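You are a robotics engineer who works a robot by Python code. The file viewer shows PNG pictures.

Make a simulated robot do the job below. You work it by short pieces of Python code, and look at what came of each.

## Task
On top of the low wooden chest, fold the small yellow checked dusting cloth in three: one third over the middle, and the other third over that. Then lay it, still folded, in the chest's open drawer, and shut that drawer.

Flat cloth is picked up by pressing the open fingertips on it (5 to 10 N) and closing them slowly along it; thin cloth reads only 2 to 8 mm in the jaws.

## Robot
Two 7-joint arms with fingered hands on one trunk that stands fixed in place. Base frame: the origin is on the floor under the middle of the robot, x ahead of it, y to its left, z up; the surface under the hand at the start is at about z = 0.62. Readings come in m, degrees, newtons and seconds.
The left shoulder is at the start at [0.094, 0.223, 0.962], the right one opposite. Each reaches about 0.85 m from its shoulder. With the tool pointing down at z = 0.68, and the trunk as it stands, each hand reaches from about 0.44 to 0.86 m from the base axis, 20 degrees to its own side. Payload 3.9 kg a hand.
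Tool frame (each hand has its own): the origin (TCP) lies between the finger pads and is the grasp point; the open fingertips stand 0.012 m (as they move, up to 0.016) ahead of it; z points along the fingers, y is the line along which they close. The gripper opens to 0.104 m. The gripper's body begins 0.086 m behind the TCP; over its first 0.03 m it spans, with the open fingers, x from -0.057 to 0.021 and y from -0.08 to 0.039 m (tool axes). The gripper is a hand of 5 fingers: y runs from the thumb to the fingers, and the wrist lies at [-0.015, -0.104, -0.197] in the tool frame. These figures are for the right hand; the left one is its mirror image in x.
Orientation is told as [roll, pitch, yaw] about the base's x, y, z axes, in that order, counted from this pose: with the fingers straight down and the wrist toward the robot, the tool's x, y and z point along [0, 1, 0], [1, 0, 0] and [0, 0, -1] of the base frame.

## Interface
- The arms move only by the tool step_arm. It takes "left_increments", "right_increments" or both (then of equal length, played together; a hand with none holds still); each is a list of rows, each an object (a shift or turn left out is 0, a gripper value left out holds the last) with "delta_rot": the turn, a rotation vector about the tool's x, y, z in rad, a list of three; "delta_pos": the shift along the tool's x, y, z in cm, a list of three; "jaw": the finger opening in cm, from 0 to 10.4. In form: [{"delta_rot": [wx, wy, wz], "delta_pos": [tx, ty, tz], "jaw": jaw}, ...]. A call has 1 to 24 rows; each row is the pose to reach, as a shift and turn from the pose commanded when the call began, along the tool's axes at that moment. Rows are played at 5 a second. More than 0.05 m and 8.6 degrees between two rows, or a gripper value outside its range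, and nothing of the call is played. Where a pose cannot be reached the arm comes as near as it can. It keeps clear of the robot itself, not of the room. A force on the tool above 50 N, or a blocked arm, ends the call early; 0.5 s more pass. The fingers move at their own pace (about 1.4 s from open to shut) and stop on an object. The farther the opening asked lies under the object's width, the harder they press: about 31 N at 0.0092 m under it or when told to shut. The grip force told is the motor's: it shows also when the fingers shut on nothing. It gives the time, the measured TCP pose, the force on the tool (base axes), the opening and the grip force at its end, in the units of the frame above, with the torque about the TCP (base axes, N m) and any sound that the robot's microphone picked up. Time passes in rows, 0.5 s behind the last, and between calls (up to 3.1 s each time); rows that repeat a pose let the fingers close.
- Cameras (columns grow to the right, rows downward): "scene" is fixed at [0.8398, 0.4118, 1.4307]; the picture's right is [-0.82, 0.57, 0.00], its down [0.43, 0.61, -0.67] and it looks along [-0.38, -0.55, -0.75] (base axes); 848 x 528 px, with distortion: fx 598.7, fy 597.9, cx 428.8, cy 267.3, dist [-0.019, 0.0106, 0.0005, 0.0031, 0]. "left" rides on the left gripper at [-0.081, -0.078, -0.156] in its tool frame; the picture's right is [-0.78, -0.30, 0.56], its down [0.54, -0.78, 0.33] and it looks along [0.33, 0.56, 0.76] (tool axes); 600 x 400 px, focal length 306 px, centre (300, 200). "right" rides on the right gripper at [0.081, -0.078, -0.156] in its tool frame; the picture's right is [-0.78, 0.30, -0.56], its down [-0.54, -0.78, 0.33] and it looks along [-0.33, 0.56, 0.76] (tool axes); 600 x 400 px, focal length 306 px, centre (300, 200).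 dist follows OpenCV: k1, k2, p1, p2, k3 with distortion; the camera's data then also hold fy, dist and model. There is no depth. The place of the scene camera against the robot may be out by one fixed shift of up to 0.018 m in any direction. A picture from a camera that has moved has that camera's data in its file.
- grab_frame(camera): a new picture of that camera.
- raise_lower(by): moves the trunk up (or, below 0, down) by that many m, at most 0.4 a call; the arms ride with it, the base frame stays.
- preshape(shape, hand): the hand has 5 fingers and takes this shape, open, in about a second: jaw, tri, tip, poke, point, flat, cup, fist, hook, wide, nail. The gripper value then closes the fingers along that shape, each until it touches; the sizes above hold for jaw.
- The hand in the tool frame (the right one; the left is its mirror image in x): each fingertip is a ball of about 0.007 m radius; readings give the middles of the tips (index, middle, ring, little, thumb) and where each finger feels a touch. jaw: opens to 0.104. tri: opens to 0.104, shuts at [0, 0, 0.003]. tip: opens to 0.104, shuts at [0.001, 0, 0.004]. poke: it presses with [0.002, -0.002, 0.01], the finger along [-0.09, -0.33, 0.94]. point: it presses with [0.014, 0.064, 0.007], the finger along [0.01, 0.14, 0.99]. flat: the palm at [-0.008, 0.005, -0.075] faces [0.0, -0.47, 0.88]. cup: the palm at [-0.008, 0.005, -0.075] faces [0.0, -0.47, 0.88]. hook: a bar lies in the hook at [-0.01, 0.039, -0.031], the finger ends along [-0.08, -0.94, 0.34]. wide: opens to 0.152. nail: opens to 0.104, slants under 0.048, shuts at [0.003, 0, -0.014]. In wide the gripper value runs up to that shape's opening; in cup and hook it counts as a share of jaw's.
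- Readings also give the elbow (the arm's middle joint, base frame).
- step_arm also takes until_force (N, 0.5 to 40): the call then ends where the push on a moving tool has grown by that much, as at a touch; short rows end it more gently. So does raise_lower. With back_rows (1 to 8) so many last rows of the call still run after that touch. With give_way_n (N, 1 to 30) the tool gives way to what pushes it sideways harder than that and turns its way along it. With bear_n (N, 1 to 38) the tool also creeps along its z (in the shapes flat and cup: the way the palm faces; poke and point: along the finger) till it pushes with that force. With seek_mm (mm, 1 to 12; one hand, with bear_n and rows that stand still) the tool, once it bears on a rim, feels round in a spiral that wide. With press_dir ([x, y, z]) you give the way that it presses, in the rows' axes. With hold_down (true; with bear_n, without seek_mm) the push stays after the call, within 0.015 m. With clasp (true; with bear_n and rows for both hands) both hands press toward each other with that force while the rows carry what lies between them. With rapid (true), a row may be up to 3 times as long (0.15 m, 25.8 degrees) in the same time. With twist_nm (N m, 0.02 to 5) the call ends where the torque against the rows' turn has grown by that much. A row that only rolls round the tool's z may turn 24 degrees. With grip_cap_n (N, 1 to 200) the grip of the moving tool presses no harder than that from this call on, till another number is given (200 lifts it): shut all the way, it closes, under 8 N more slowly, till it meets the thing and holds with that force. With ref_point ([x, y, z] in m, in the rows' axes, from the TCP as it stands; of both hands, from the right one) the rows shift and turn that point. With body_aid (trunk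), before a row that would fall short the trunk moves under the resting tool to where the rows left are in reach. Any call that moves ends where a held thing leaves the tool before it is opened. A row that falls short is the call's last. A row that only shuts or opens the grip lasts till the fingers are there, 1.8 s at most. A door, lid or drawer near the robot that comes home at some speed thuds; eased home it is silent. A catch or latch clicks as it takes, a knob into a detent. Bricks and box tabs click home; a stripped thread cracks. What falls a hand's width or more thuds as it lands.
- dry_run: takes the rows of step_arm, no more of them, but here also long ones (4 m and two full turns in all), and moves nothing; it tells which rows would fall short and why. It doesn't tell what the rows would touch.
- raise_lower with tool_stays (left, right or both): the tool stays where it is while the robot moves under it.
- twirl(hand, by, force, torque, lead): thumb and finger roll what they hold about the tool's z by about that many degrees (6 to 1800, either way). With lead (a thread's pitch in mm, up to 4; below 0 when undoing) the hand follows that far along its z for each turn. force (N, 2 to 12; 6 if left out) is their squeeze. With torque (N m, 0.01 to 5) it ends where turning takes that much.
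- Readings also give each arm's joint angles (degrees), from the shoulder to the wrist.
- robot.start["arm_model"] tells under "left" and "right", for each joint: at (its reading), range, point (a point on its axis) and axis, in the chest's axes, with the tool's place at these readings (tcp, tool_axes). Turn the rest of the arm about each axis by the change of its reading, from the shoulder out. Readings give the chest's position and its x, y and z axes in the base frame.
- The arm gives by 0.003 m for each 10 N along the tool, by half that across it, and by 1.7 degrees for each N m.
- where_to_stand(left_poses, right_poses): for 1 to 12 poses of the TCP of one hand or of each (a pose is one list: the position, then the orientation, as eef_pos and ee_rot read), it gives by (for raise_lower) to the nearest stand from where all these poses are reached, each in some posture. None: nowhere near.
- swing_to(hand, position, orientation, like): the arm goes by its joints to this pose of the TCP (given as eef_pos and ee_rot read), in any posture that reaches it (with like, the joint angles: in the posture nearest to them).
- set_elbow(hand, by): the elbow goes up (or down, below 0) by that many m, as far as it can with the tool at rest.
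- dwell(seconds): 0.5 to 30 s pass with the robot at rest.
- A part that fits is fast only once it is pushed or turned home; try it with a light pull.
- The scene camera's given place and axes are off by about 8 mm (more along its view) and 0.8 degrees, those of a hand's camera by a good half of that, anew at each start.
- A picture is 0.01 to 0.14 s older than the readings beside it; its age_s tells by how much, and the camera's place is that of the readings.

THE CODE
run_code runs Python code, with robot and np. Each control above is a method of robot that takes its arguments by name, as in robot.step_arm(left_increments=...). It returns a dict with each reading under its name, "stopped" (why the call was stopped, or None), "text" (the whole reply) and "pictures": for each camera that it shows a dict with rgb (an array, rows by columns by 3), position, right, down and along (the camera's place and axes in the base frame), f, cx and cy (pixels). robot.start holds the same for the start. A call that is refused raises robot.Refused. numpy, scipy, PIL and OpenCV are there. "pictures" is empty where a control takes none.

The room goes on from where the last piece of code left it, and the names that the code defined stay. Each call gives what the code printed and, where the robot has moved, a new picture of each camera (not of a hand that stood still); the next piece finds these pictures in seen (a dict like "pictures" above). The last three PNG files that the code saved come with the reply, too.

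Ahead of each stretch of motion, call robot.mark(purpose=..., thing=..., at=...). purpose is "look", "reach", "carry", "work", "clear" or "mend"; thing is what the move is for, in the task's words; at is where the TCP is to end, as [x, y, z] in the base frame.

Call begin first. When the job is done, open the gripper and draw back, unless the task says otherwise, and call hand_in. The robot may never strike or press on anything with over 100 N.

Request:
begin()

```text
The code runs in /workdir/runs/start0.
t: 0.0
left_eef_pos: [0.6222, 0.048, 0.8426]
left_ee_rot: [0.1, 0.0, 0.1]
left_wrist_force: [0.4, 0.1, 0.3]
left_wrist_torque: [0.01, -0.02, -0.03]
left_grip_width: 0.1037
left_finger_force: 0.1
left_shape: jaw
left_fingertips: [[-0.0064, 0.0585, 0.003], [0.0106, 0.0591, 0.0035], [0.0284, 0.0604, -0.0006], [0.0431, 0.0573, -0.0191], [-0.0003, -0.0583, 0.0024]]
left_joint angles: [83.1, 8.8, -40.7, 94.4, 26.4, -110.1, 44.2]
left_elbow: [0.398, 0.2623, 0.8445]
right_eef_pos: [0.4565, -0.422, 0.8903]
right_ee_rot: [0.1, 0.1, -0.1]
right_wrist_force: [0.1, -0.8, -0.2]
right_wrist_torque: [0.0, -0.02, -0.02]
right_grip_width: 0.1035
right_finger_force: 0.1
right_shape: jaw
right_fingertips: [[0.0063, 0.0583, 0.0038], [-0.0105, 0.0581, 0.0042], [-0.0277, 0.0592, -0.0003], [-0.0429, 0.0574, -0.0189], [0.0, -0.0585, 0.0023]]
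right_joint angles: [40.5, 114.5, -14.5, 118.7, 99.6, -53.9, 25.5]
right_elbow: [0.0587, -0.5227, 1.0922]
trunk travel left (down, up): [-0.1, 0.291]
chest position: [0.0577, -0.0013, 0.9725]
chest axes: [[0.9547, 0.0007, -0.2976], [-0.0002, 1.0, 0.0018], [0.2976, -0.0017, 0.9547]]
at 0 s; pictures: scene, right, left
```

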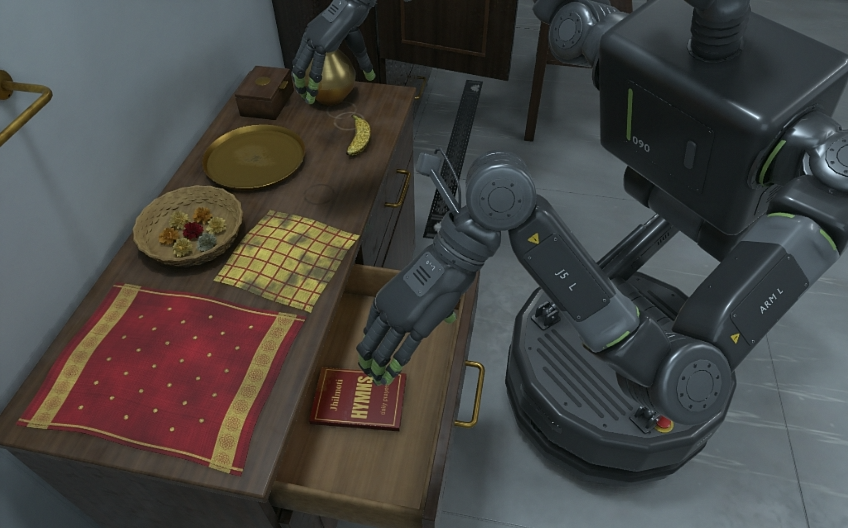

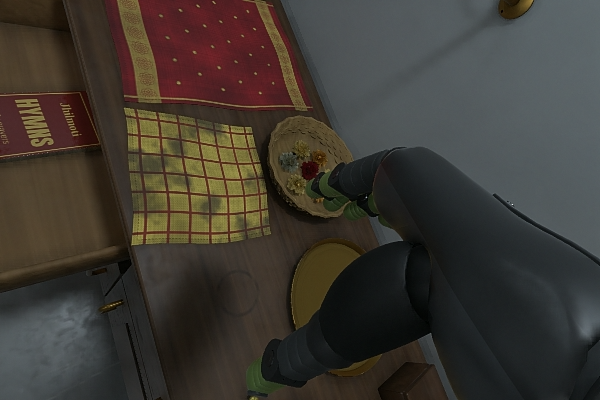

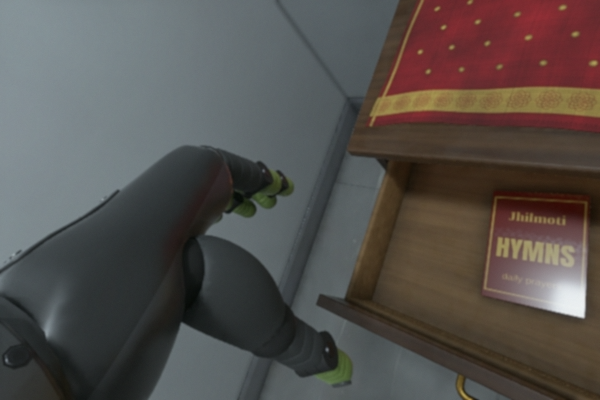

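```python
import numpy as np, cv2
from PIL import Image
st=robot.start
print(st.keys())
for k,p in st['pictures'].items():
    print(k,{a:(b if a!='rgb' else b.shape) for a,b in p.items()})
print(st['arm_model'])
print(st['text'])
P0=st['pictures']
def crop(p,box,s,name):
    im=Image.fromarray(p['rgb'] if isinstance(p,dict) else p).crop(box)
    im=im.resize((im.width*s,im.height*s),Image.BICUBIC); im.save(name)
crop(P0['scene'],(190,180,400,340),5,'a.png')
crop(P0['right'],(90,80,310,270),5,'b.png')
crop(P0['scene'],(240,230,520,528),3,'c.png')
```

```text
dict_keys(['stopped', 'text', 't', 'left_eef_pos', 'left_ee_rot', 'left_wrist_force', 'left_wrist_torque', 'left_grip_width', 'left_finger_force', 'left_shape', 'left_fingertips', 'left_joint angles', 'left_elbow', 'right_eef_pos', 'right_ee_rot', 'right_wrist_force', 'right_wrist_torque', 'right_grip_width', 'right_finger_force', 'right_shape', 'right_fingertips', 'right_joint angles', 'right_elbow', 'trunk travel left (down, up)', 'chest position', 'chest axes', 'pictures', 'arm_model'])
scene {'position': array([0.8398, 0.4118, 1.4307]), 'right': array([-0.8189,  0.5739,  0.    ]), 'down': array([ 0.4283,  0.6112, -0.6656]), 'along': array([-0.382 , -0.5451, -0.7463]), 'f': 598.7, 'cx': 428.8, 'cy': 267.3, 'fy': 597.9, 'dist': array([-0.019 ,  0.0106,  0.0005,  0.0031,  0.    ]), 'model': 'radial', 'age_s': 0.036, 'rgb': (528, 848, 3)}
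right {'position': array([ 0.3782, -0.342 ,  1.0448]), 'right': array([ 0.2951, -0.7776,  0.5553]), 'down': array([-0.7777, -0.533 , -0.3332]), 'along': array([ 0.5552, -0.3335, -0.762 ]), 'f': 306.4, 'cx': 300.0, 'cy': 200.0, 'age_s': 0.047, 'rgb': (400, 600, 3)}
left {'position': array([ 0.5445, -0.0316,  0.9981]), 'right': array([-0.2952, -0.7758, -0.5576]), 'down': array([-0.7778,  0.5341, -0.3314]), 'along': array([ 0.5549,  0.3359, -0.7611]), 'f': 306.4, 'cx': 300.0, 'cy': 200.0, 'age_s': 0.049, 'rgb': (400, 600, 3)}
{'left': {'at': [83.1, 8.84, -40.69, 94.42, 26.37, -110.14, 44.24], 'range': [[-66.0, 170.0], [-23.0, 147.0], [-147.0, 147.0], [2.0, 144.0], [-164.0, 164.0], [-115.0, 115.0], [-172.0, 172.0]], 'point': [[0.0377, 0.1553, -0.0001], [0.0377, 0.2248, -0.0003], [0.1342, 0.2398, -0.0117], [0.363, 0.262, -0.0237], [0.3937, 0.2009, 0.0476], [0.4168, 0.0666, 0.2017], [0.4615, 0.0665, 0.1696]], 'axis': [[-0.0005, -1.0, 0.0017], [0.1179, 0.0017, 0.993], [-0.9813, -0.1529, 0.1168], [0.0384, -0.7504, -0.6599], [-0.1122, 0.653, -0.749], [-0.4066, -0.718, -0.565], [-0.8126, 0.0016, 0.5828]], 'slides': [False, False, False, False, False, False, False], 'tcp': [0.5753, 0.0512, 0.0446], 'tool_axes': [[0.0, 1.0, -0.0027], [0.9545, 0.0008, 0.2983], [0.2983, -0.0026, -0.9545]]}, 'right': {'at': [40.51, 114.49, -14.49, 118.75, 99.59, -53.92, 25.53], 'range': [[-66.0, 170.0], [-23.0, 147.0], [-147.0, 147.0], [2.0, 144.0], [-164.0, 164.0], [-115.0, 115.0], [-172.0, 172.0]], 'point': [[0.0375, -0.1518, 0.0004], [0.0375, -0.2213, 0.0005], [0.0109, -0.3107, 0.0316], [-0.0334, -0.5213, 0.1132], [0.0578, -0.5047, 0.1473], [0.2437, -0.4334, 0.1987], [0.2884, -0.4335, 0.1666]], 'axis': [[-0.0005, -1.0, 0.0017], [-0.7588, -0.0007, -0.6513], [-0.2705, -0.9094, 0.3161], [-0.3839, 0.403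, 0.8308], [0.9042, 0.3467, 0.2496], [0.2489, -0.9023, 0.352], [0.8131, -0.0029, -0.5821]], 'slides': [False, False, False, False, False, False, False], 'tcp': [0.4024, -0.419, 0.0416], 'tool_axes': [[0.0022, 1.0, -0.0018], [0.9542, -0.0016, 0.299], [0.299, -0.0024, -0.9542]]}}
t: 0.0
left_eef_pos: [0.6222, 0.048, 0.8426]
left_ee_rot: [0.1, 0.0, 0.1]
left_wrist_force: [0.4, 0.1, 0.3]
left_wrist_torque: [0.01, -0.02, -0.03]
left_grip_width: 0.1037
left_finger_force: 0.1
left_shape: jaw
left_fingertips: [[-0.0064, 0.0585, 0.003], [0.0106, 0.0591, 0.0035], [0.0284, 0.0604, -0.0006], [0.0431, 0.0573, -0.0191], [-0.0003, -0.0583, 0.0024]]
left_joint angles: [83.1, 8.8, -40.7, 94.4, 26.4, -110.1, 44.2]
left_elbow: [0.398, 0.2623, 0.8445]
right_eef_pos: [0.4565, -0.422, 0.8903]
right_ee_rot: [0.1, 0.1, -0.1]
right_wrist_force: [0.1, -0.8, -0.2]
right_wrist_torque: [0.0, -0.02, -0.02]
right_grip_width: 0.1035
right_finger_force: 0.1
right_shape: jaw
right_fingertips: [[0.0063, 0.0583, 0.0038], [-0.0105, 0.0581, 0.0042], [-0.0277, 0.0592, -0.0003], [-0.0429, 0.0574, -0.0189], [0.0, -0.0585, 0.0023]]
right_joint angles: [40.5, 114.5, -14.5, 118.7, 99.6, -53.9, 25.5]
right_elbow: [0.0587, -0.5227, 1.0922]
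trunk travel left (down, up): [-0.1, 0.291]
chest position: [0.0577, -0.0013, 0.9725]
chest axes: [[0.9547, 0.0007, -0.2976], [-0.0002, 1.0, 0.0018], [0.2976, -0.0017, 0.9547]]
at 0 s; pictures: a.png, b.png, c.png
```

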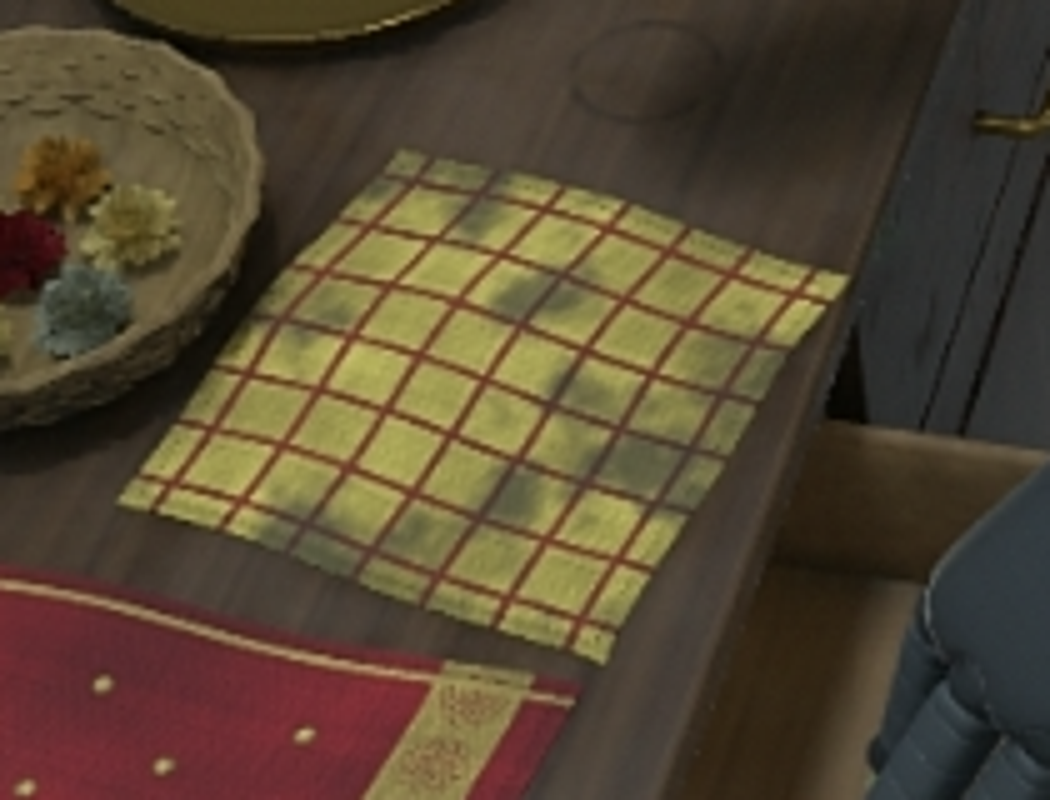

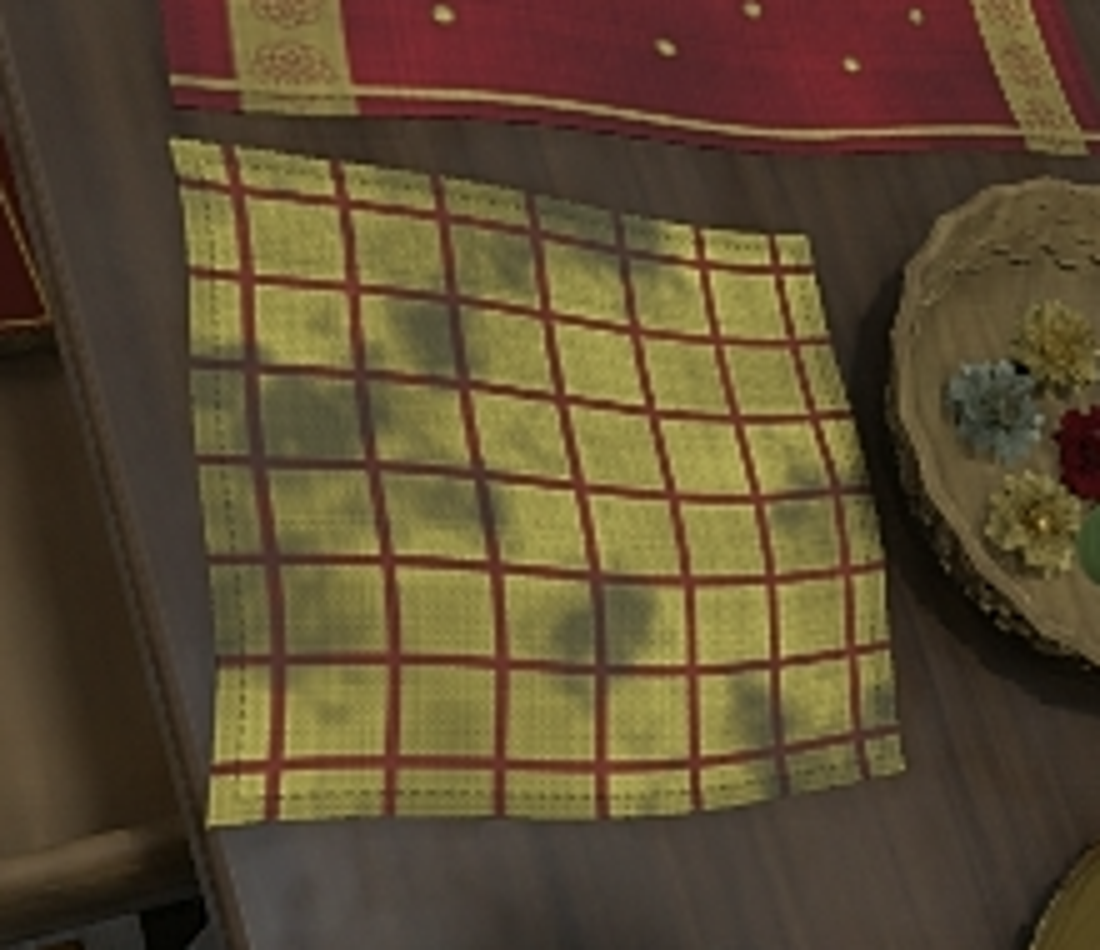

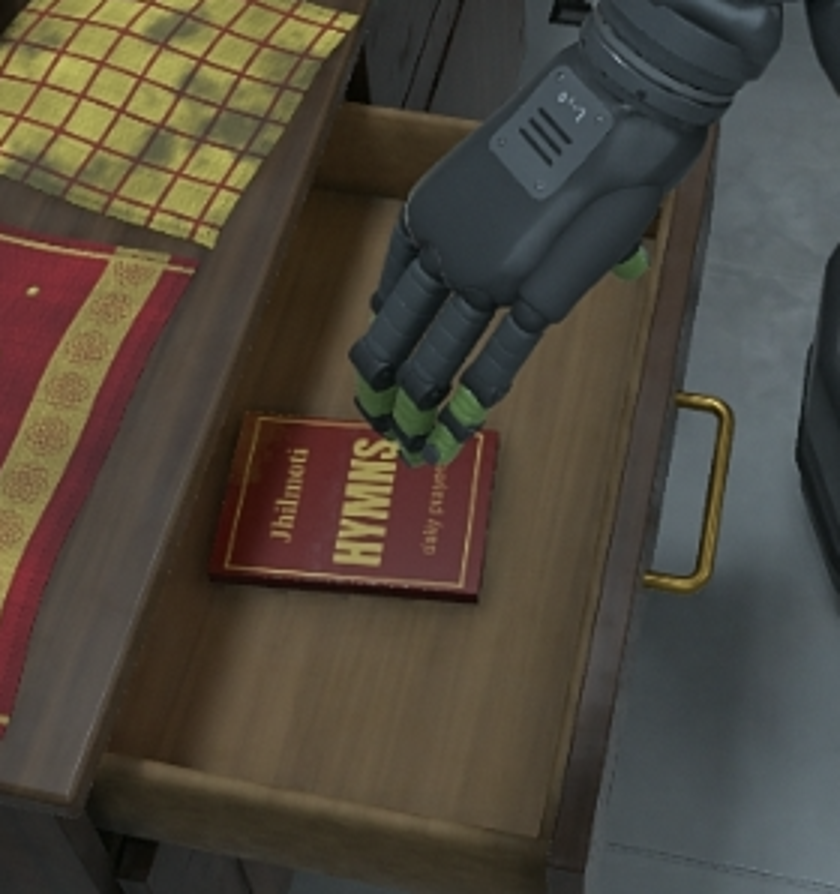

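```python
def ray(p,u,v):
    f=p['f']; fy=p.get('fy',f)
    if 'dist' in p:
        K=np.array([[f,0,p['cx']],[0,fy,p['cy']],[0,0,1]])
        x,y=cv2.undistortPoints(np.array([[[u,v]]],float),K,np.array(p['dist'],float))[0,0]
    else: x=(u-p['cx'])/f; y=(v-p['cy'])/fy
    d=x*np.array(p['right'])+y*np.array(p['down'])+np.array(p['along'])
    return np.array(p['position']),d/np.linalg.norm(d)
def onz(p,u,v,z):
    o,d=ray(p,u,v); return o+d*(z-o[2])/d[2]
def tri(*obs):
    A=np.zeros((3,3));b=np.zeros(3);R=[]
    for p,u,v in obs:
        o,d=ray(p,u,v);M=np.eye(3)-np.outer(d,d);A+=M;b+=M@o;R.append((o,M))
    x=np.linalg.solve(A,b)
    return x,[round(float(np.linalg.norm(M@(x-o))),4) for o,M in R]
def proj(p,X):
    X=np.array(X,float)-p['position']
    x=X@p['right']/(X@p['along']); y=X@p['down']/(X@p['along'])
    if 'dist' in p:
        k1,k2,p1,p2,k3=p['dist']; r2=x*x+y*y; s=1+k1*r2+k2*r2*r2+k3*r2**3
        x,y=x*s+2*p1*x*y+p2*(r2+2*x*x), y*s+p1*(r2+2*y*y)+2*p2*x*y
    return np.array([p['cx']+p['f']*x,p['cy']+p.get('fy',p['f'])*y])
np.set_printoptions(precision=4,suppress=True)
S,Rr,L=P0['scene'],P0['right'],P0['left']
def cs(x,y): return (S,190+x/5-0.5,180+y/5-0.5)
def cr(x,y): return (Rr,90+x/5-0.5,80+y/5-0.5)
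pairs={'near-left':(cs(605,665),cr(170,139)),'far-left':(cs(117,502),cr(808,236)),'far-right':(cs(399,149),cr(905,770)),'near-right':(cs(851,275),cr(207,827)),
'red near':(cs(581,684),cr(173,107)),'dot':(cs(304,735),cr(444,14)),'dot2':(cs(163,766),cr(751,9)),'dot3':(cs(103,683),cr(852,65))}
for k,(a,b) in pairs.items():
    print(k,tri(a,b), onz(*a,0.62),onz(*b,0.62))
crop(L,(300,60,600,400),3,'a.png')
crop(Rr,(0,0,200,400),3,'b.png')
crop(S,(330,60,520,300),4,'c.png')
```

```text
near-left (array([ 0.6492, -0.2192,  0.6127]), [0.0025, 0.0025]) [ 0.6492 -0.2115  0.62  ] [ 0.6469 -0.2226  0.62  ]
far-left (array([ 0.7602, -0.3851,  0.6165]), [0.0035, 0.0035]) [ 0.7588 -0.3776  0.62  ] [ 0.7607 -0.3871  0.62  ]
far-right (array([ 0.597 , -0.4981,  0.6169]), [0.0037, 0.0037]) [ 0.5964 -0.4901  0.62  ] [ 0.5985 -0.5     0.62  ]
near-right (array([ 0.4835, -0.3336,  0.6128]), [0.0028, 0.0028]) [ 0.4847 -0.325   0.62  ] [ 0.484  -0.3353  0.62  ]
red near (array([ 0.6592, -0.2149,  0.6138]), [0.0014, 0.0014]) [ 0.6597 -0.2089  0.62  ] [ 0.6564 -0.2174  0.62  ]
dot (array([ 0.7467, -0.25  ,  0.6145]), [0.0025, 0.0025]) [ 0.7458 -0.2431  0.62  ] [ 0.7444 -0.2525  0.62  ]
dot2 (array([ 0.806 , -0.3038,  0.612 ]), [0.035, 0.035]) [ 0.7897 -0.2583  0.62  ] [ 0.8352 -0.3271  0.62  ]
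dot3 (array([ 0.8085, -0.3441,  0.6191]), [0.0345, 0.0345]) [ 0.7932 -0.3028  0.62  ] [ 0.8454 -0.3685  0.62  ]
at 0 s; pictures: a.png, b.png, c.png
```

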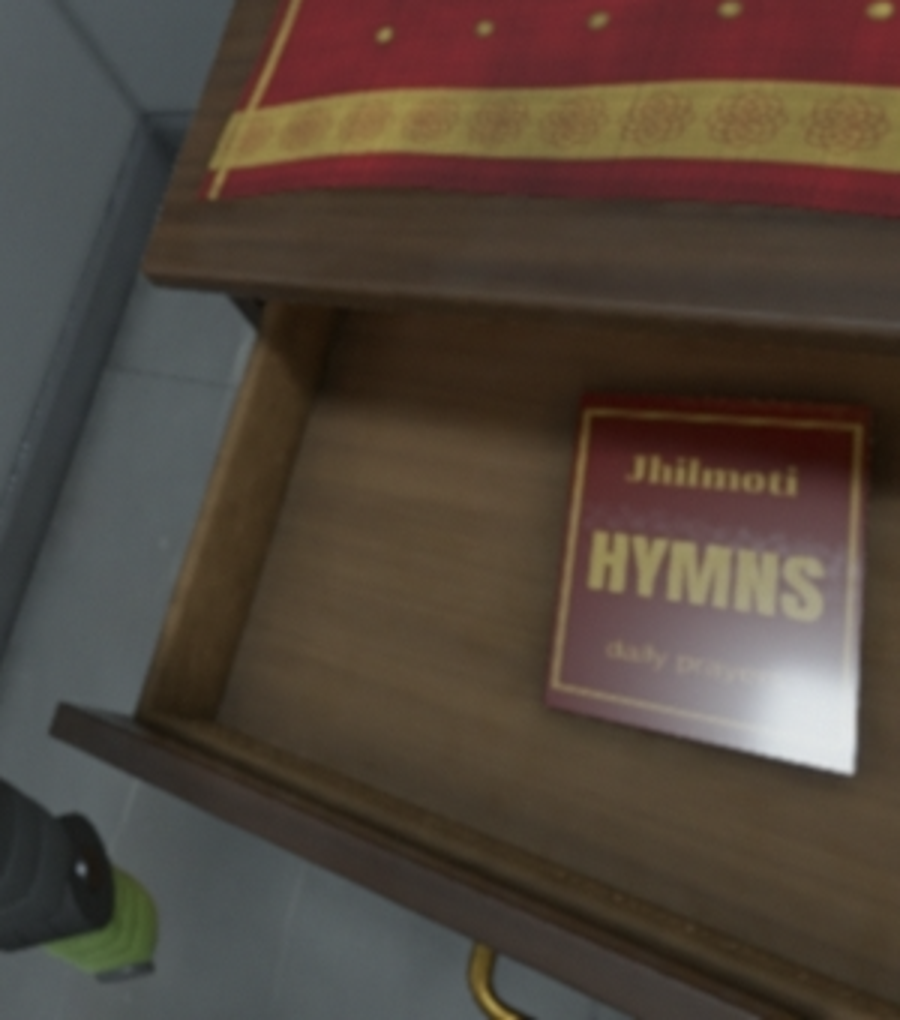

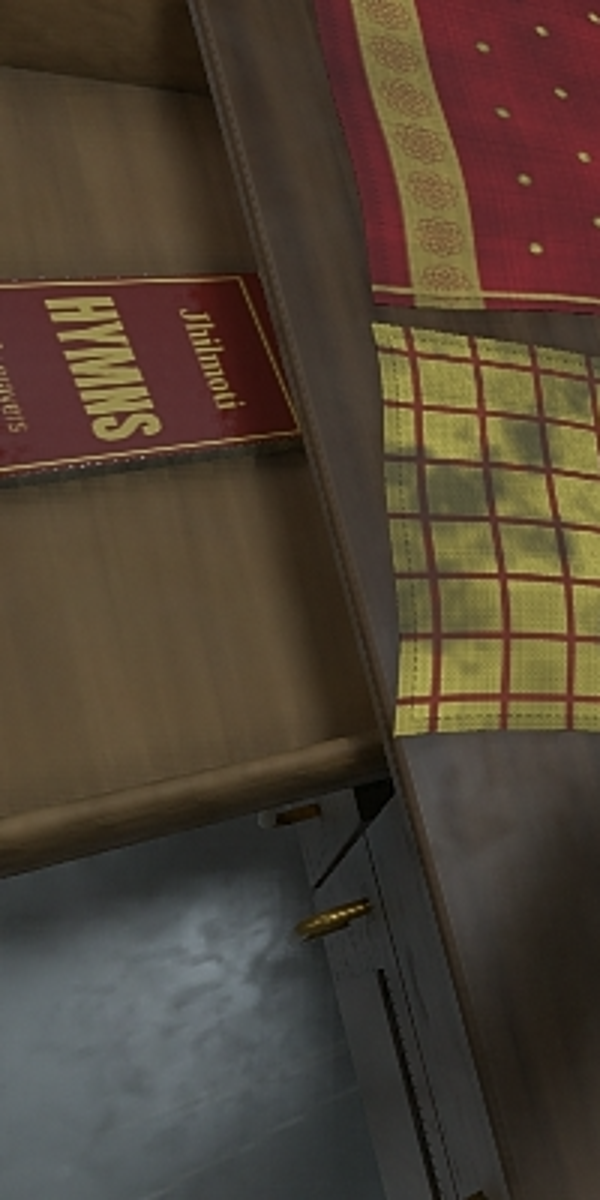

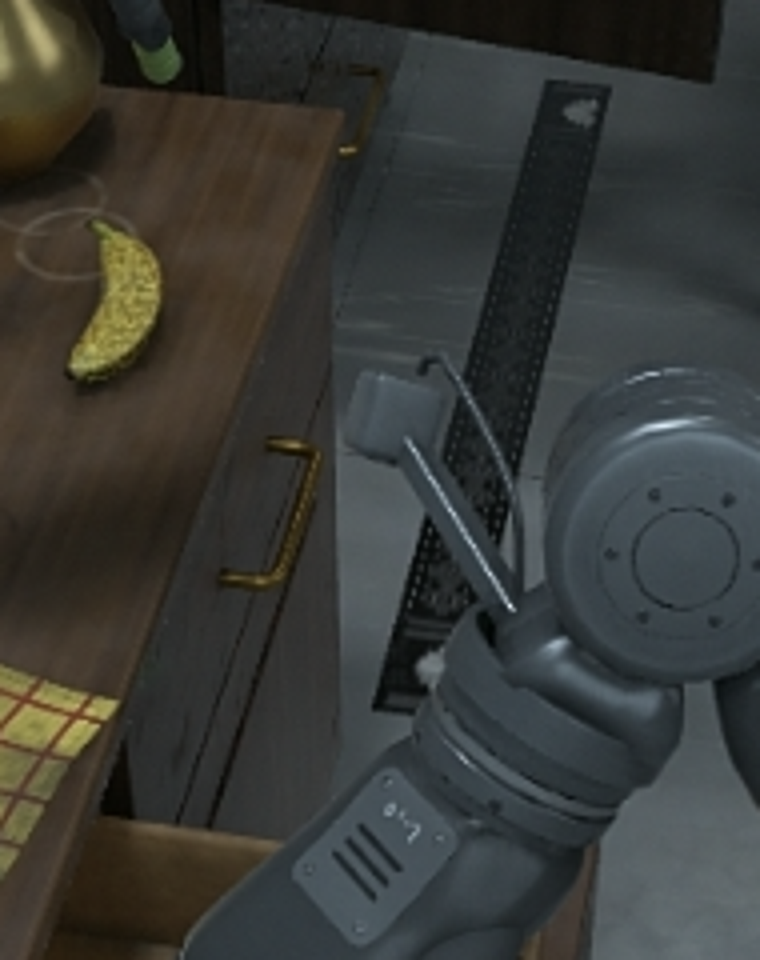

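```python
from PIL import ImageDraw
def projN(p,X):
    X=X-p['position']
    zc=X@p['along']
    x=X@p['right']/zc; y=X@p['down']/zc
    if 'dist' in p:
        k1,k2,p1,p2,k3=p['dist']; r2=x*x+y*y; s=1+k1*r2+k2*r2*r2+k3*r2**3
        x,y=x*s+2*p1*x*y+p2*(r2+2*x*x), y*s+p1*(r2+2*y*y)+2*p2*x*y
    u=p['cx']+p['f']*x; v=p['cy']+p.get('fy',p['f'])*y
    u=np.where(zc>0.01,u,-1e4)
    return u,v
def ortho(p,z,xr,yr,res,name=None,grid=0.05):
    # up = +x, left = +y
    xs=np.arange(xr[1],xr[0],-res); ys=np.arange(yr[1],yr[0],-res)
    X,Y=np.meshgrid(xs,ys,indexing='ij')
    u,v=projN(p,np.stack([X,Y,np.full_like(X,z)],-1))
    im=cv2.remap(p['rgb'],u.astype('f4'),v.astype('f4'),cv2.INTER_CUBIC)
    im=Image.fromarray(im); d=ImageDraw.Draw(im)
    if grid:
        for x in np.arange(np.ceil(xr[0]/grid)*grid,xr[1],grid):
            r=(xr[1]-x)/res; d.line([(0,r),(im.width,r)],fill=(0,160,255),width=1); d.text((2,r+1),'%.2f'%x,fill=(255,255,255))
        for y in np.arange(np.ceil(yr[0]/grid)*grid,yr[1],grid):
            c=(yr[1]-y)/res; d.line([(c,0),(c,im.height)],fill=(0,160,255),width=1); d.text((c+2,2),'%.2f'%y,fill=(255,255,255))
    if name: im.save(name)
    return im
ortho(S,0.617,(0.2,1.15),(-0.9,0.25),0.001,'a.png',0.1)
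ortho(Rr,0.617,(0.35,0.9),(-0.65,-0.1),0.0006,'b.png')
def cs3(x,y): return (S,240+x/3-0.5,230+y/3-0.5)
def cl(x,y): return (L,300+x/3-0.5,60+y/3-0.5)
def cr3(x,y): return (Rr,x/3-0.5,y/3-0.5)
for k,o in {'top corner':(cs3(76,803),cl(143,270)),
 'book far-left':(cs3(210,573),cl(583,393)),
 'book near-left':(cs3(479,596),cl(546,703)),
 'book near-right':(cs3(499,429),cl(856,773)),
 'book far-right':(cs3(245,411),cl(873,408)),
 'book far-left R':(cs3(210,573),cr3(257,272)),
 'red corner':((S,242,470),cl(209,198)),
 'handle left root':(cs3(645,580),cl(485,948)),
 }.items(): print(k,tri(*o))
```

```text
top corner (array([0.8486, 0.0314, 0.618 ]), [0.0021, 0.0021])
book far-left (array([ 0.7283, -0.1114,  0.4785]), [0.0012, 0.0012])
book near-left (array([ 0.6064, -0.0133,  0.4704]), [0.0011, 0.0011])
book near-right (array([ 0.5368, -0.0978,  0.4753]), [0.0018, 0.0018])
book far-right (array([ 0.6593, -0.195 ,  0.481 ]), [0.0007, 0.0007])
book far-left R (array([ 0.7273, -0.1165,  0.4686]), [0.0011, 0.0011])
red corner (array([ 0.8577, -0.017 ,  0.6248]), [0.0004, 0.0004])
handle left root (array([0.5318, 0.0557, 0.5192]), [0.0056, 0.0056])
at 0 s; pictures: a.png, b.png
```

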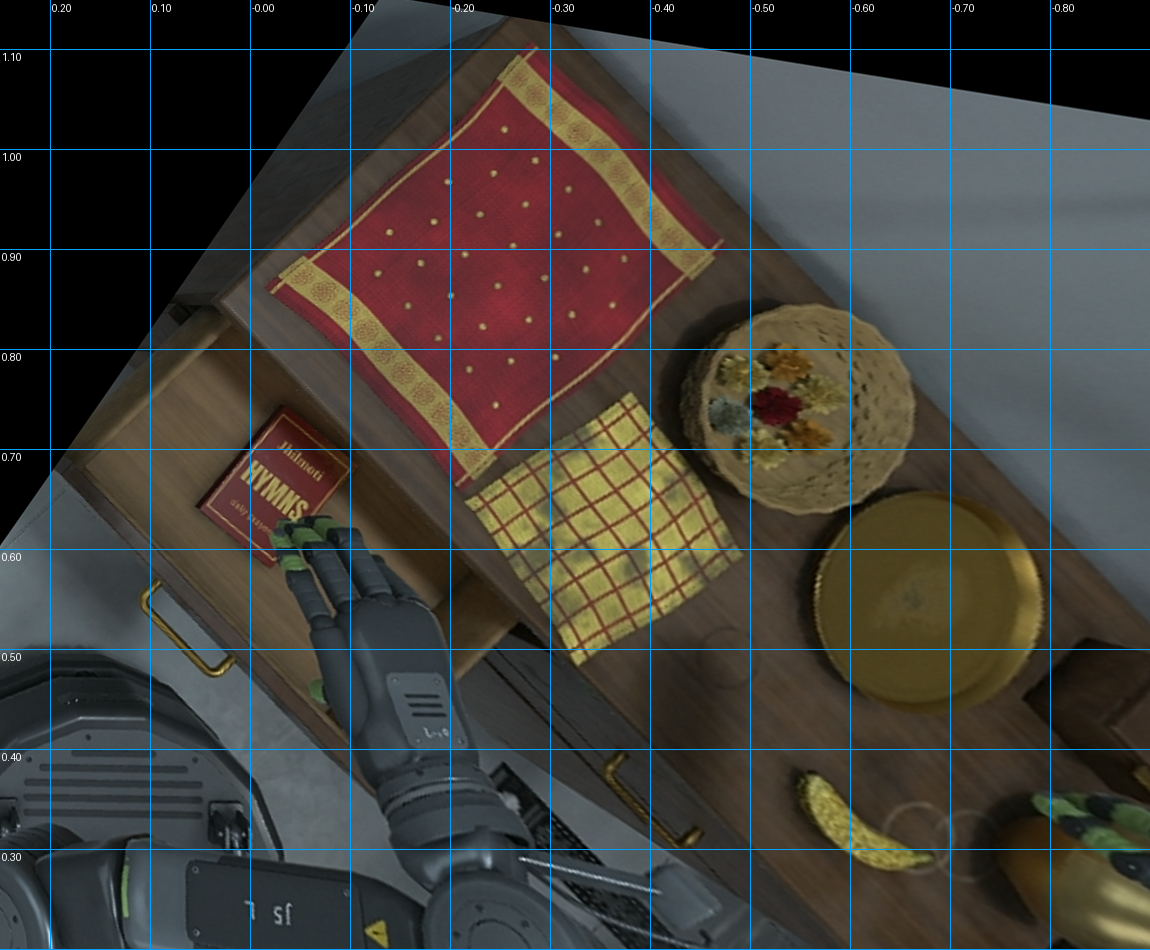

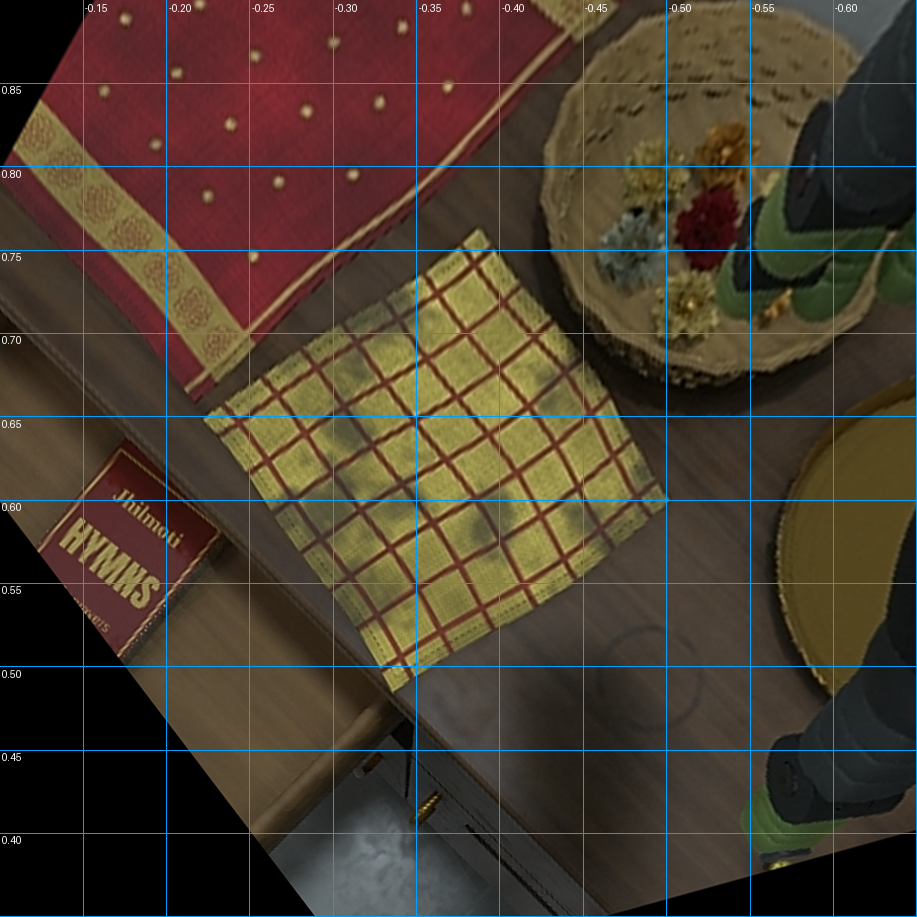

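```python
from scipy.spatial.transform import Rotation as Rot, Slerp
print('floor FL',tri(cs3(540,835),cl(217,725)))
# chest front edge
e=[onz(*cs3(76,803),0.617),onz(S,330+345/4,60+110/4,0.617)]
print(e, np.degrees(np.arctan2(*(e[0]-e[1])[[1,0]])))
e=[onz(*cr3(205,0),0.617),onz(*cr3(518,1199),0.617)]
print(e, np.degrees(np.arctan2(*(e[0]-e[1])[[1,0]])))
n=np.array([np.cos(np.radians(-45)),np.sin(np.radians(-45)),0]); t=np.array([-n[1],n[0],0])
def uw(X): return np.array([X@n,X@t,X[2]])
for z in (0.45,0.46):
    print(z,'floor right wall',uw(onz(*cs3(312,189),z)),uw(onz(*cs3(405,197),z)),'FL',uw(onz(*cs3(540,835),z)),uw(onz(*cl(217,725),z)),'left wall R',uw(onz(*cr3(0,66),z)),uw(onz(*cr3(210,95),z)))
for z in (0.55,0.56,0.57,0.58,0.59):
    print(z,'right wall top S',uw(onz(*cs3(345,103),z)),uw(onz(*cs3(480,122),z)),'R',uw(onz(*cr3(0,875),z)),uw(onz(*cr3(385,770),z)),uw(onz(*cr3(0,820),z)))
for z in (0.57,0.58,0.59,0.60):
    print(z,'front top S',uw(onz(*cs3(717,125),z)),uw(onz(*cs3(585,890),z)),uw(onz(*cs3(552,870),z)),'L',uw(onz(*cl(50,733),z)),uw(onz(*cl(62,703),z)),uw(onz(*cl(660,1019),z)))
for z in (0.50,0.51,0.52,0.53,0.54):
    print(z,'handle',uw(onz(*cs3(724,410),z)),uw(onz(*cs3(700,580),z)),uw(onz(*cl(480,990),z)),uw(onz(*cs3(678,400),z)))
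R0=np.array([[0,1,0],[1,0,0],[0,0,-1.]]).T
def RM(rpy): return Rot.from_euler('xyz',rpy,degrees=True).as_matrix()@R0
def RPY(R): return Rot.from_matrix(R@R0.T).as_euler('xyz',degrees=True)
def ori(yaw,tilt=0,side=0):
    # tilt>0: fingers point forward (along +tool y), wrist goes back and down
    return RM([side,-tilt,yaw])
last=dict(st)
def cur(h): return np.array(last[h+'_eef_pos'],float),RM(last[h+'_ee_rot'])
def rows_for(h,poses,base=None):
    p0,Rb=base if base is not None else cur(h)
    out=[]
    for q in poses:
        r={'delta_pos':(Rb.T@(np.array(q[0])-p0)*100).tolist(),'delta_rot':Rot.from_matrix(Rb.T@q[1]).as_rotvec().tolist()}
        if len(q)>2 and q[2] is not None: r['jaw']=float(q[2])
        out.append(r)
    return out
Y=34.5
poses=[([0.563,-0.401,0.70],ori(Y)),([0.563,-0.401,0.628],ori(Y)),([0.59,-0.38,0.68],ori(Y,-15)),([0.628,-0.356,0.64],ori(Y,-30)),([0.628,-0.356,0.64],ori(Y,-45)),([0.683,-0.317,0.628],ori(Y)),([0.618,-0.363,0.64],ori(Y,35)),([0.62,-0.36,0.75],ori(Y)),([0.48,-0.18,0.75],ori(45)),([0.48,-0.18,0.47],ori(45))]
print(robot.dry_run(right_increments=rows_for('right',poses))['text'])
```

```text
floor FL (array([0.6591, 0.131 , 0.5025]), [0.0016, 0.0016])
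[array([0.8475, 0.0328, 0.617 ]), array([ 0.1037, -0.6939,  0.617 ])] 44.33588948370977
[array([ 0.7509, -0.0739,  0.617 ]), array([ 0.3522, -0.4677,  0.617 ])] 44.64254536053593
0.45 floor right wall [0.6198 0.1254 0.45  ] [0.5533 0.121  0.45  ] FL [0.379  0.5406 0.45  ] [0.3681 0.5791 0.45  ] left wall R [0.5014 0.577  0.45  ] [0.6007 0.5774 0.45  ]
0.46 floor right wall [0.6166 0.1331 0.46  ] [0.5508 0.1288 0.46  ] FL [0.3782 0.5441 0.46  ] [0.3688 0.5752 0.46  ] left wall R [0.5015 0.5677 0.46  ] [0.5992 0.5681 0.46  ]
0.55 right wall top S [0.5855 0.1278 0.55  ] [0.4941 0.1288 0.55  ] R [0.4505 0.1015 0.55  ] [0.5836 0.1034 0.55  ] [0.4533 0.1224 0.55  ]
0.56 right wall top S [0.5823 0.1364 0.56  ] [0.4919 0.1374 0.56  ] R [0.4517 0.1    0.56  ] [0.5821 0.1019 0.56  ] [0.4545 0.1204 0.56  ]
0.57 right wall top S [0.5791 0.145  0.57  ] [0.4897 0.146  0.57  ] R [0.4529 0.0984 0.57  ] [0.5806 0.1003 0.57  ] [0.4556 0.1185 0.57  ]
0.58 right wall top S [0.5759 0.1536 0.58  ] [0.4876 0.1546 0.58  ] R [0.454  0.0969 0.58  ] [0.5791 0.0987 0.58  ] [0.4567 0.1165 0.58  ]
0.59 right wall top S [0.5727 0.1622 0.59  ] [0.4854 0.1631 0.59  ] R [0.4552 0.0954 0.59  ] [0.5776 0.0971 0.59  ] [0.4579 0.1146 0.59  ]
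0.57 front top S [0.3402 0.1223 0.57  ] [0.3445 0.6039 0.57  ] [0.3612 0.5977 0.57  ] L [0.3402 0.6147 0.57  ] [0.3565 0.6137 0.57  ] [0.3437 0.355  0.57  ]
0.58 front top S [0.3398 0.1311 0.58  ] [0.344  0.6072 0.58  ] [0.3605 0.601  0.58  ] L [0.3418 0.6088 0.58  ] [0.3577 0.6078 0.58  ] [0.3452 0.3552 0.58  ]
0.59 front top S [0.3394 0.14   0.59  ] [0.3435 0.6105 0.59  ] [0.3598 0.6044 0.59  ] L [0.3434 0.6029 0.59  ] [0.3589 0.602  0.59  ] [0.3467 0.3554 0.59  ]
0.6 front top S [0.3389 0.1488 0.6   ] [0.3431 0.6137 0.6   ] [0.3592 0.6077 0.6   ] L [0.3449 0.5971 0.6   ] [0.3601 0.5961 0.6   ] [0.3481 0.3555 0.6   ]
0.5 handle [0.3118 0.2883 0.5   ] [0.3122 0.4022 0.5   ] [0.3114 0.4139 0.5   ] [0.3402 0.2861 0.5   ]
0.51 handle [0.3117 0.2947 0.51  ] [0.3121 0.4074 0.51  ] [0.3134 0.4128 0.51  ] [0.3398 0.2925 0.51  ]
0.52 handle [0.3116 0.3011 0.52  ] [0.312  0.4126 0.52  ] [0.3153 0.4118 0.52  ] [0.3394 0.2989 0.52  ]
0.53 handle [0.3115 0.3075 0.53  ] [0.3119 0.4178 0.53  ] [0.3172 0.4108 0.53  ] [0.339  0.3054 0.53  ]
0.54 handle [0.3114 0.3139 0.54  ] [0.3118 0.423  0.54  ] [0.3191 0.4097 0.54  ] [0.3386 0.3118 0.54  ]
every row is in reach
right fingertips at the last pose, as now bent (base frame): [[0.517, -0.135, 0.467], [0.529, -0.146, 0.466], [0.541, -0.158, 0.47], [0.55, -0.17, 0.489], [0.438, -0.222, 0.468]]
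at 0 s; pictures: scene
```

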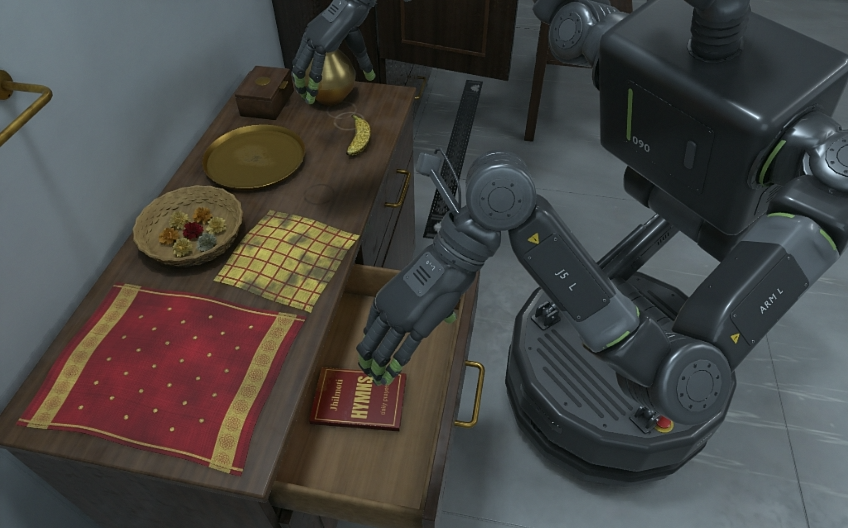

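```python
def upd(r):
    global last
    last.update({k:v for k,v in r.items() if k!='pictures'})
    return r
def show(r,h='right'):
    print('t',r.get('t'),'stopped',r.get('stopped'))
    for k in r:
        if k.startswith(h+'_') and 'elbow' not in k: print('  ',k,r[k])
    for k in r:
        if not k.startswith(('left_','right_')) and k not in('text','pictures','t','stopped','chest axes'): print('  ',k,r[k])
from scipy.interpolate import CubicSpline, PchipInterpolator
def path(keys,vmax=0.035,wmax=7.0,ease=True,nmin=2):
    # keys: list of (pos,R,jaw); first = start. returns eased row poses on a smooth curve
    P=np.array([k[0] for k in keys],float); Rs=Rot.from_matrix([k[1] for k in keys]); J=np.array([k[2] for k in keys],float)
    d=[max(np.linalg.norm(P[i+1]-P[i])/vmax,np.degrees((Rs[i+1]*Rs[i].inv()).magnitude())/wmax,1e-3) for i in range(len(keys)-1)]
    s=np.r_[0,np.cumsum(d)]
    f=PchipInterpolator(s,P); sl=Slerp(s,Rs)
    N=max(nmin,int(np.ceil(s[-1]*(1.25 if ease else 1))))
    x=np.arange(1,N+1)/N
    if ease: x=0.55*x+0.45*(3*x**2-2*x**3)
    x=np.clip(x*s[-1],0,s[-1])
    return [(f(v),sl(v).as_matrix(),float(np.interp(v,s,J))) for v in x]
def go(h,poses,base=None,**kw):
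    r=robot.step_arm(**{h+'_increments':rows_for(h,poses,base)},**kw); return upd(r)
def dirv(deg): return np.array([np.cos(np.radians(deg)),np.sin(np.radians(deg)),0])
Y=34.7; b=dirv(Y); a=dirv(Y-90)
E1=np.array([0.537,-0.419,0.617])
G1=E1+0.028*b
p0,Rc=cur('right')
robot.mark(purpose='reach',thing='yellow checked dusting cloth',at=[G1[0],G1[1],0.63])
ps=path([(p0,Rc,10.4),(np.r_[G1[:2]-0.012*b[:2],0.75],ori(Y-3),4.0),(np.r_[G1[:2],0.675],ori(Y),3.0)])
print(len(ps))
r=go('right',ps); show(r); print(r['text'])
```

```text
9
t 3.0 stopped None
   right_eef_pos [0.5604, -0.4039, 0.6756]
   right_ee_rot [-0.1, 0.1, 34.6]
   right_wrist_force [0.8, -0.5, 0.4]
   right_wrist_torque [0.0, -0.03, -0.01]
   right_grip_width 0.0301
   right_finger_force 0.0
   right_shape jaw
   right_fingertips [[0.0055, 0.0208, 0.0034], [-0.0111, 0.0223, 0.0039], [-0.0273, 0.0232, 0.0002], [-0.042, 0.0237, -0.0117], [-0.0001, -0.0223, 0.0027]]
   right_joint angles [-41.1, 112.4, 31.4, 91.6, 127.3, -28.3, -38.5]
   right joints allow a turn about the tool's z of [30.0, -110.0]
   trunk travel left (down, up) [-0.1, 0.291]
   chest position [0.0587, -0.0009, 0.9725]
t: 3.0
left_eef_pos: [0.6223, 0.0477, 0.8424]
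left_ee_rot: [0.1, 0.1, 0.1]
left_wrist_force: [0.8, 0.3, 0.1]
left_wrist_torque: [0.04, 0.01, -0.04]
left_grip_width: 0.1037
left_finger_force: 0.0
left_shape: jaw
left_fingertips: [[-0.0064, 0.0585, 0.003], [0.0106, 0.0591, 0.0035], [0.0284, 0.0604, -0.0006], [0.0431, 0.0573, -0.0191], [-0.0003, -0.0583, 0.0024]]
left_joint angles: [83.1, 8.8, -40.7, 94.5, 26.4, -110.3, 44.3]
left_elbow: [0.3991, 0.2584, 0.8425]
right_eef_pos: [0.5604, -0.4039, 0.6756]
right_ee_rot: [-0.1, 0.1, 34.6]
right_wrist_force: [0.8, -0.5, 0.4]
right_wrist_torque: [0.0, -0.03, -0.01]
right_grip_width: 0.0301
right_finger_force: 0.0
right_shape: jaw
right_fingertips: [[0.0055, 0.0208, 0.0034], [-0.0111, 0.0223, 0.0039], [-0.0273, 0.0232, 0.0002], [-0.042, 0.0237, -0.0117], [-0.0001, -0.0223, 0.0027]]
right_joint angles: [-41.1, 112.4, 31.4, 91.6, 127.3, -28.3, -38.5]
right_elbow: [0.2173, -0.5231, 1.0181]
right joints allow a turn about the tool's z of: [30.0, -110.0]
trunk travel left (down, up): [-0.1, 0.291]
chest position: [0.0587, -0.0009, 0.9725]
chest axes: [[0.9545, 0.0006, -0.2983], [0.0, 1.0, 0.0018], [0.2983, -0.0018, 0.9545]]
at 3 s; pictures: scene, right
```

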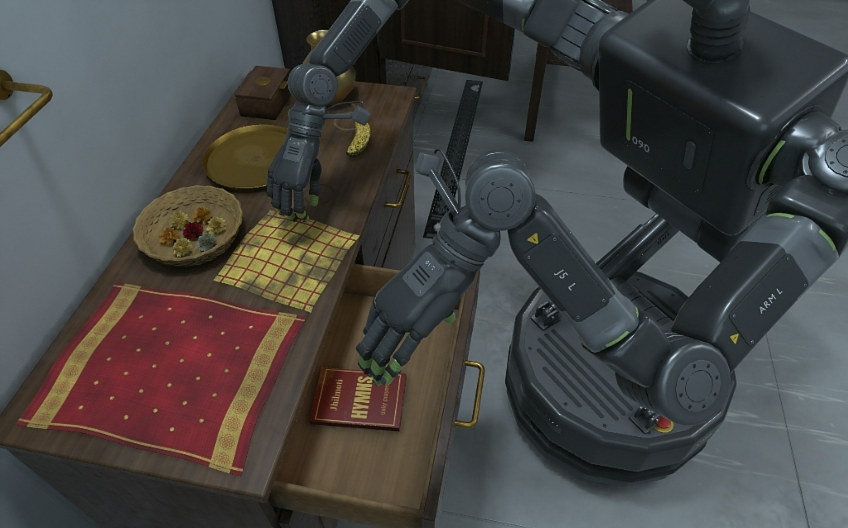

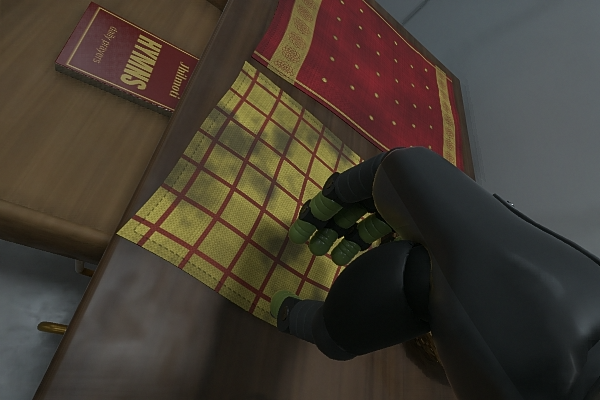

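```python
R1=seen['right']; S1=seen['scene']
print(tri((R1,116.5,233.5),cr(207,827)), tri((R1,246,61),cr(170,139)))
# cloth-aligned ortho: up=+b, right=+a
C=np.array([0.622,-0.361,0.617])
def ortho2(p,z,c=None,half=0.15,res=0.0004,name=None,pts=(),yaw=None,grid=0.0333):
    c=C if c is None else c
    bb=b if yaw is None else dirv(yaw); aa=a if yaw is None else dirv(yaw-90)
    g=np.arange(-half,half,res)
    B,A=np.meshgrid(-g,g,indexing='ij')
    X=np.r_[c[:2],z]+A[...,None]*aa+B[...,None]*bb
    u,v=projN(p,X)
    im=Image.fromarray(cv2.remap(p['rgb'],u.astype('f4'),v.astype('f4'),cv2.INTER_CUBIC)); d=ImageDraw.Draw(im)
    if grid:
      for k in range(-6,7):
        x=(half+k*grid)/res
        for j in range(-6,7):
            y=(half+j*grid)/res
            d.line([(x-4,y),(x+4,y)],fill=(0,220,255)); d.line([(x,y-4),(x,y+4)],fill=(0,220,255))
        d.text((x+2,2),'%.3f'%(k*grid),fill=(255,255,255)); d.text((2,x+2),'%.3f'%(-k*grid),fill=(255,255,255))
    for q in pts:
        q=np.array(q)-c; x=(half+q@aa)/res; y=(half-q@bb)/res; rr=0.007/res
        d.ellipse([x-rr,y-rr,x+rr,y+rr],outline=(255,0,255))
    if name: im.save(name)
    return im
def tips(h='right'):
    p,R=cur(h); return [p+R@np.array(q) for q in last[h+'_fingertips']]
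ortho2(R1,0.617,name='a.png',pts=tips()); ortho2(Rr,0.617,name='b.png',pts=tips())
im=Image.fromarray(R1['rgb']).resize((1200,800),Image.BICUBIC); d=ImageDraw.Draw(im)
for q in tips():
    u,v=proj(R1,q)*2+0.5; d.ellipse([u-4,v-4,u+4,v+4],outline=(255,0,255))
im.save('c.png')
print([proj(S1,q) for q in tips()])
```

```text
(array([ 0.4906, -0.3346,  0.5973]), [0.0009, 0.0009]) (array([ 0.6502, -0.2236,  0.6189]), [0.0027, 0.0027])
[array([298.2128, 214.6825]), array([289.9588, 213.2608]), array([281.6988, 210.0342]), array([273.4193, 203.5848]), array([306.5466, 199.0162])]
at 3 s; pictures: a.png, b.png, c.png
```

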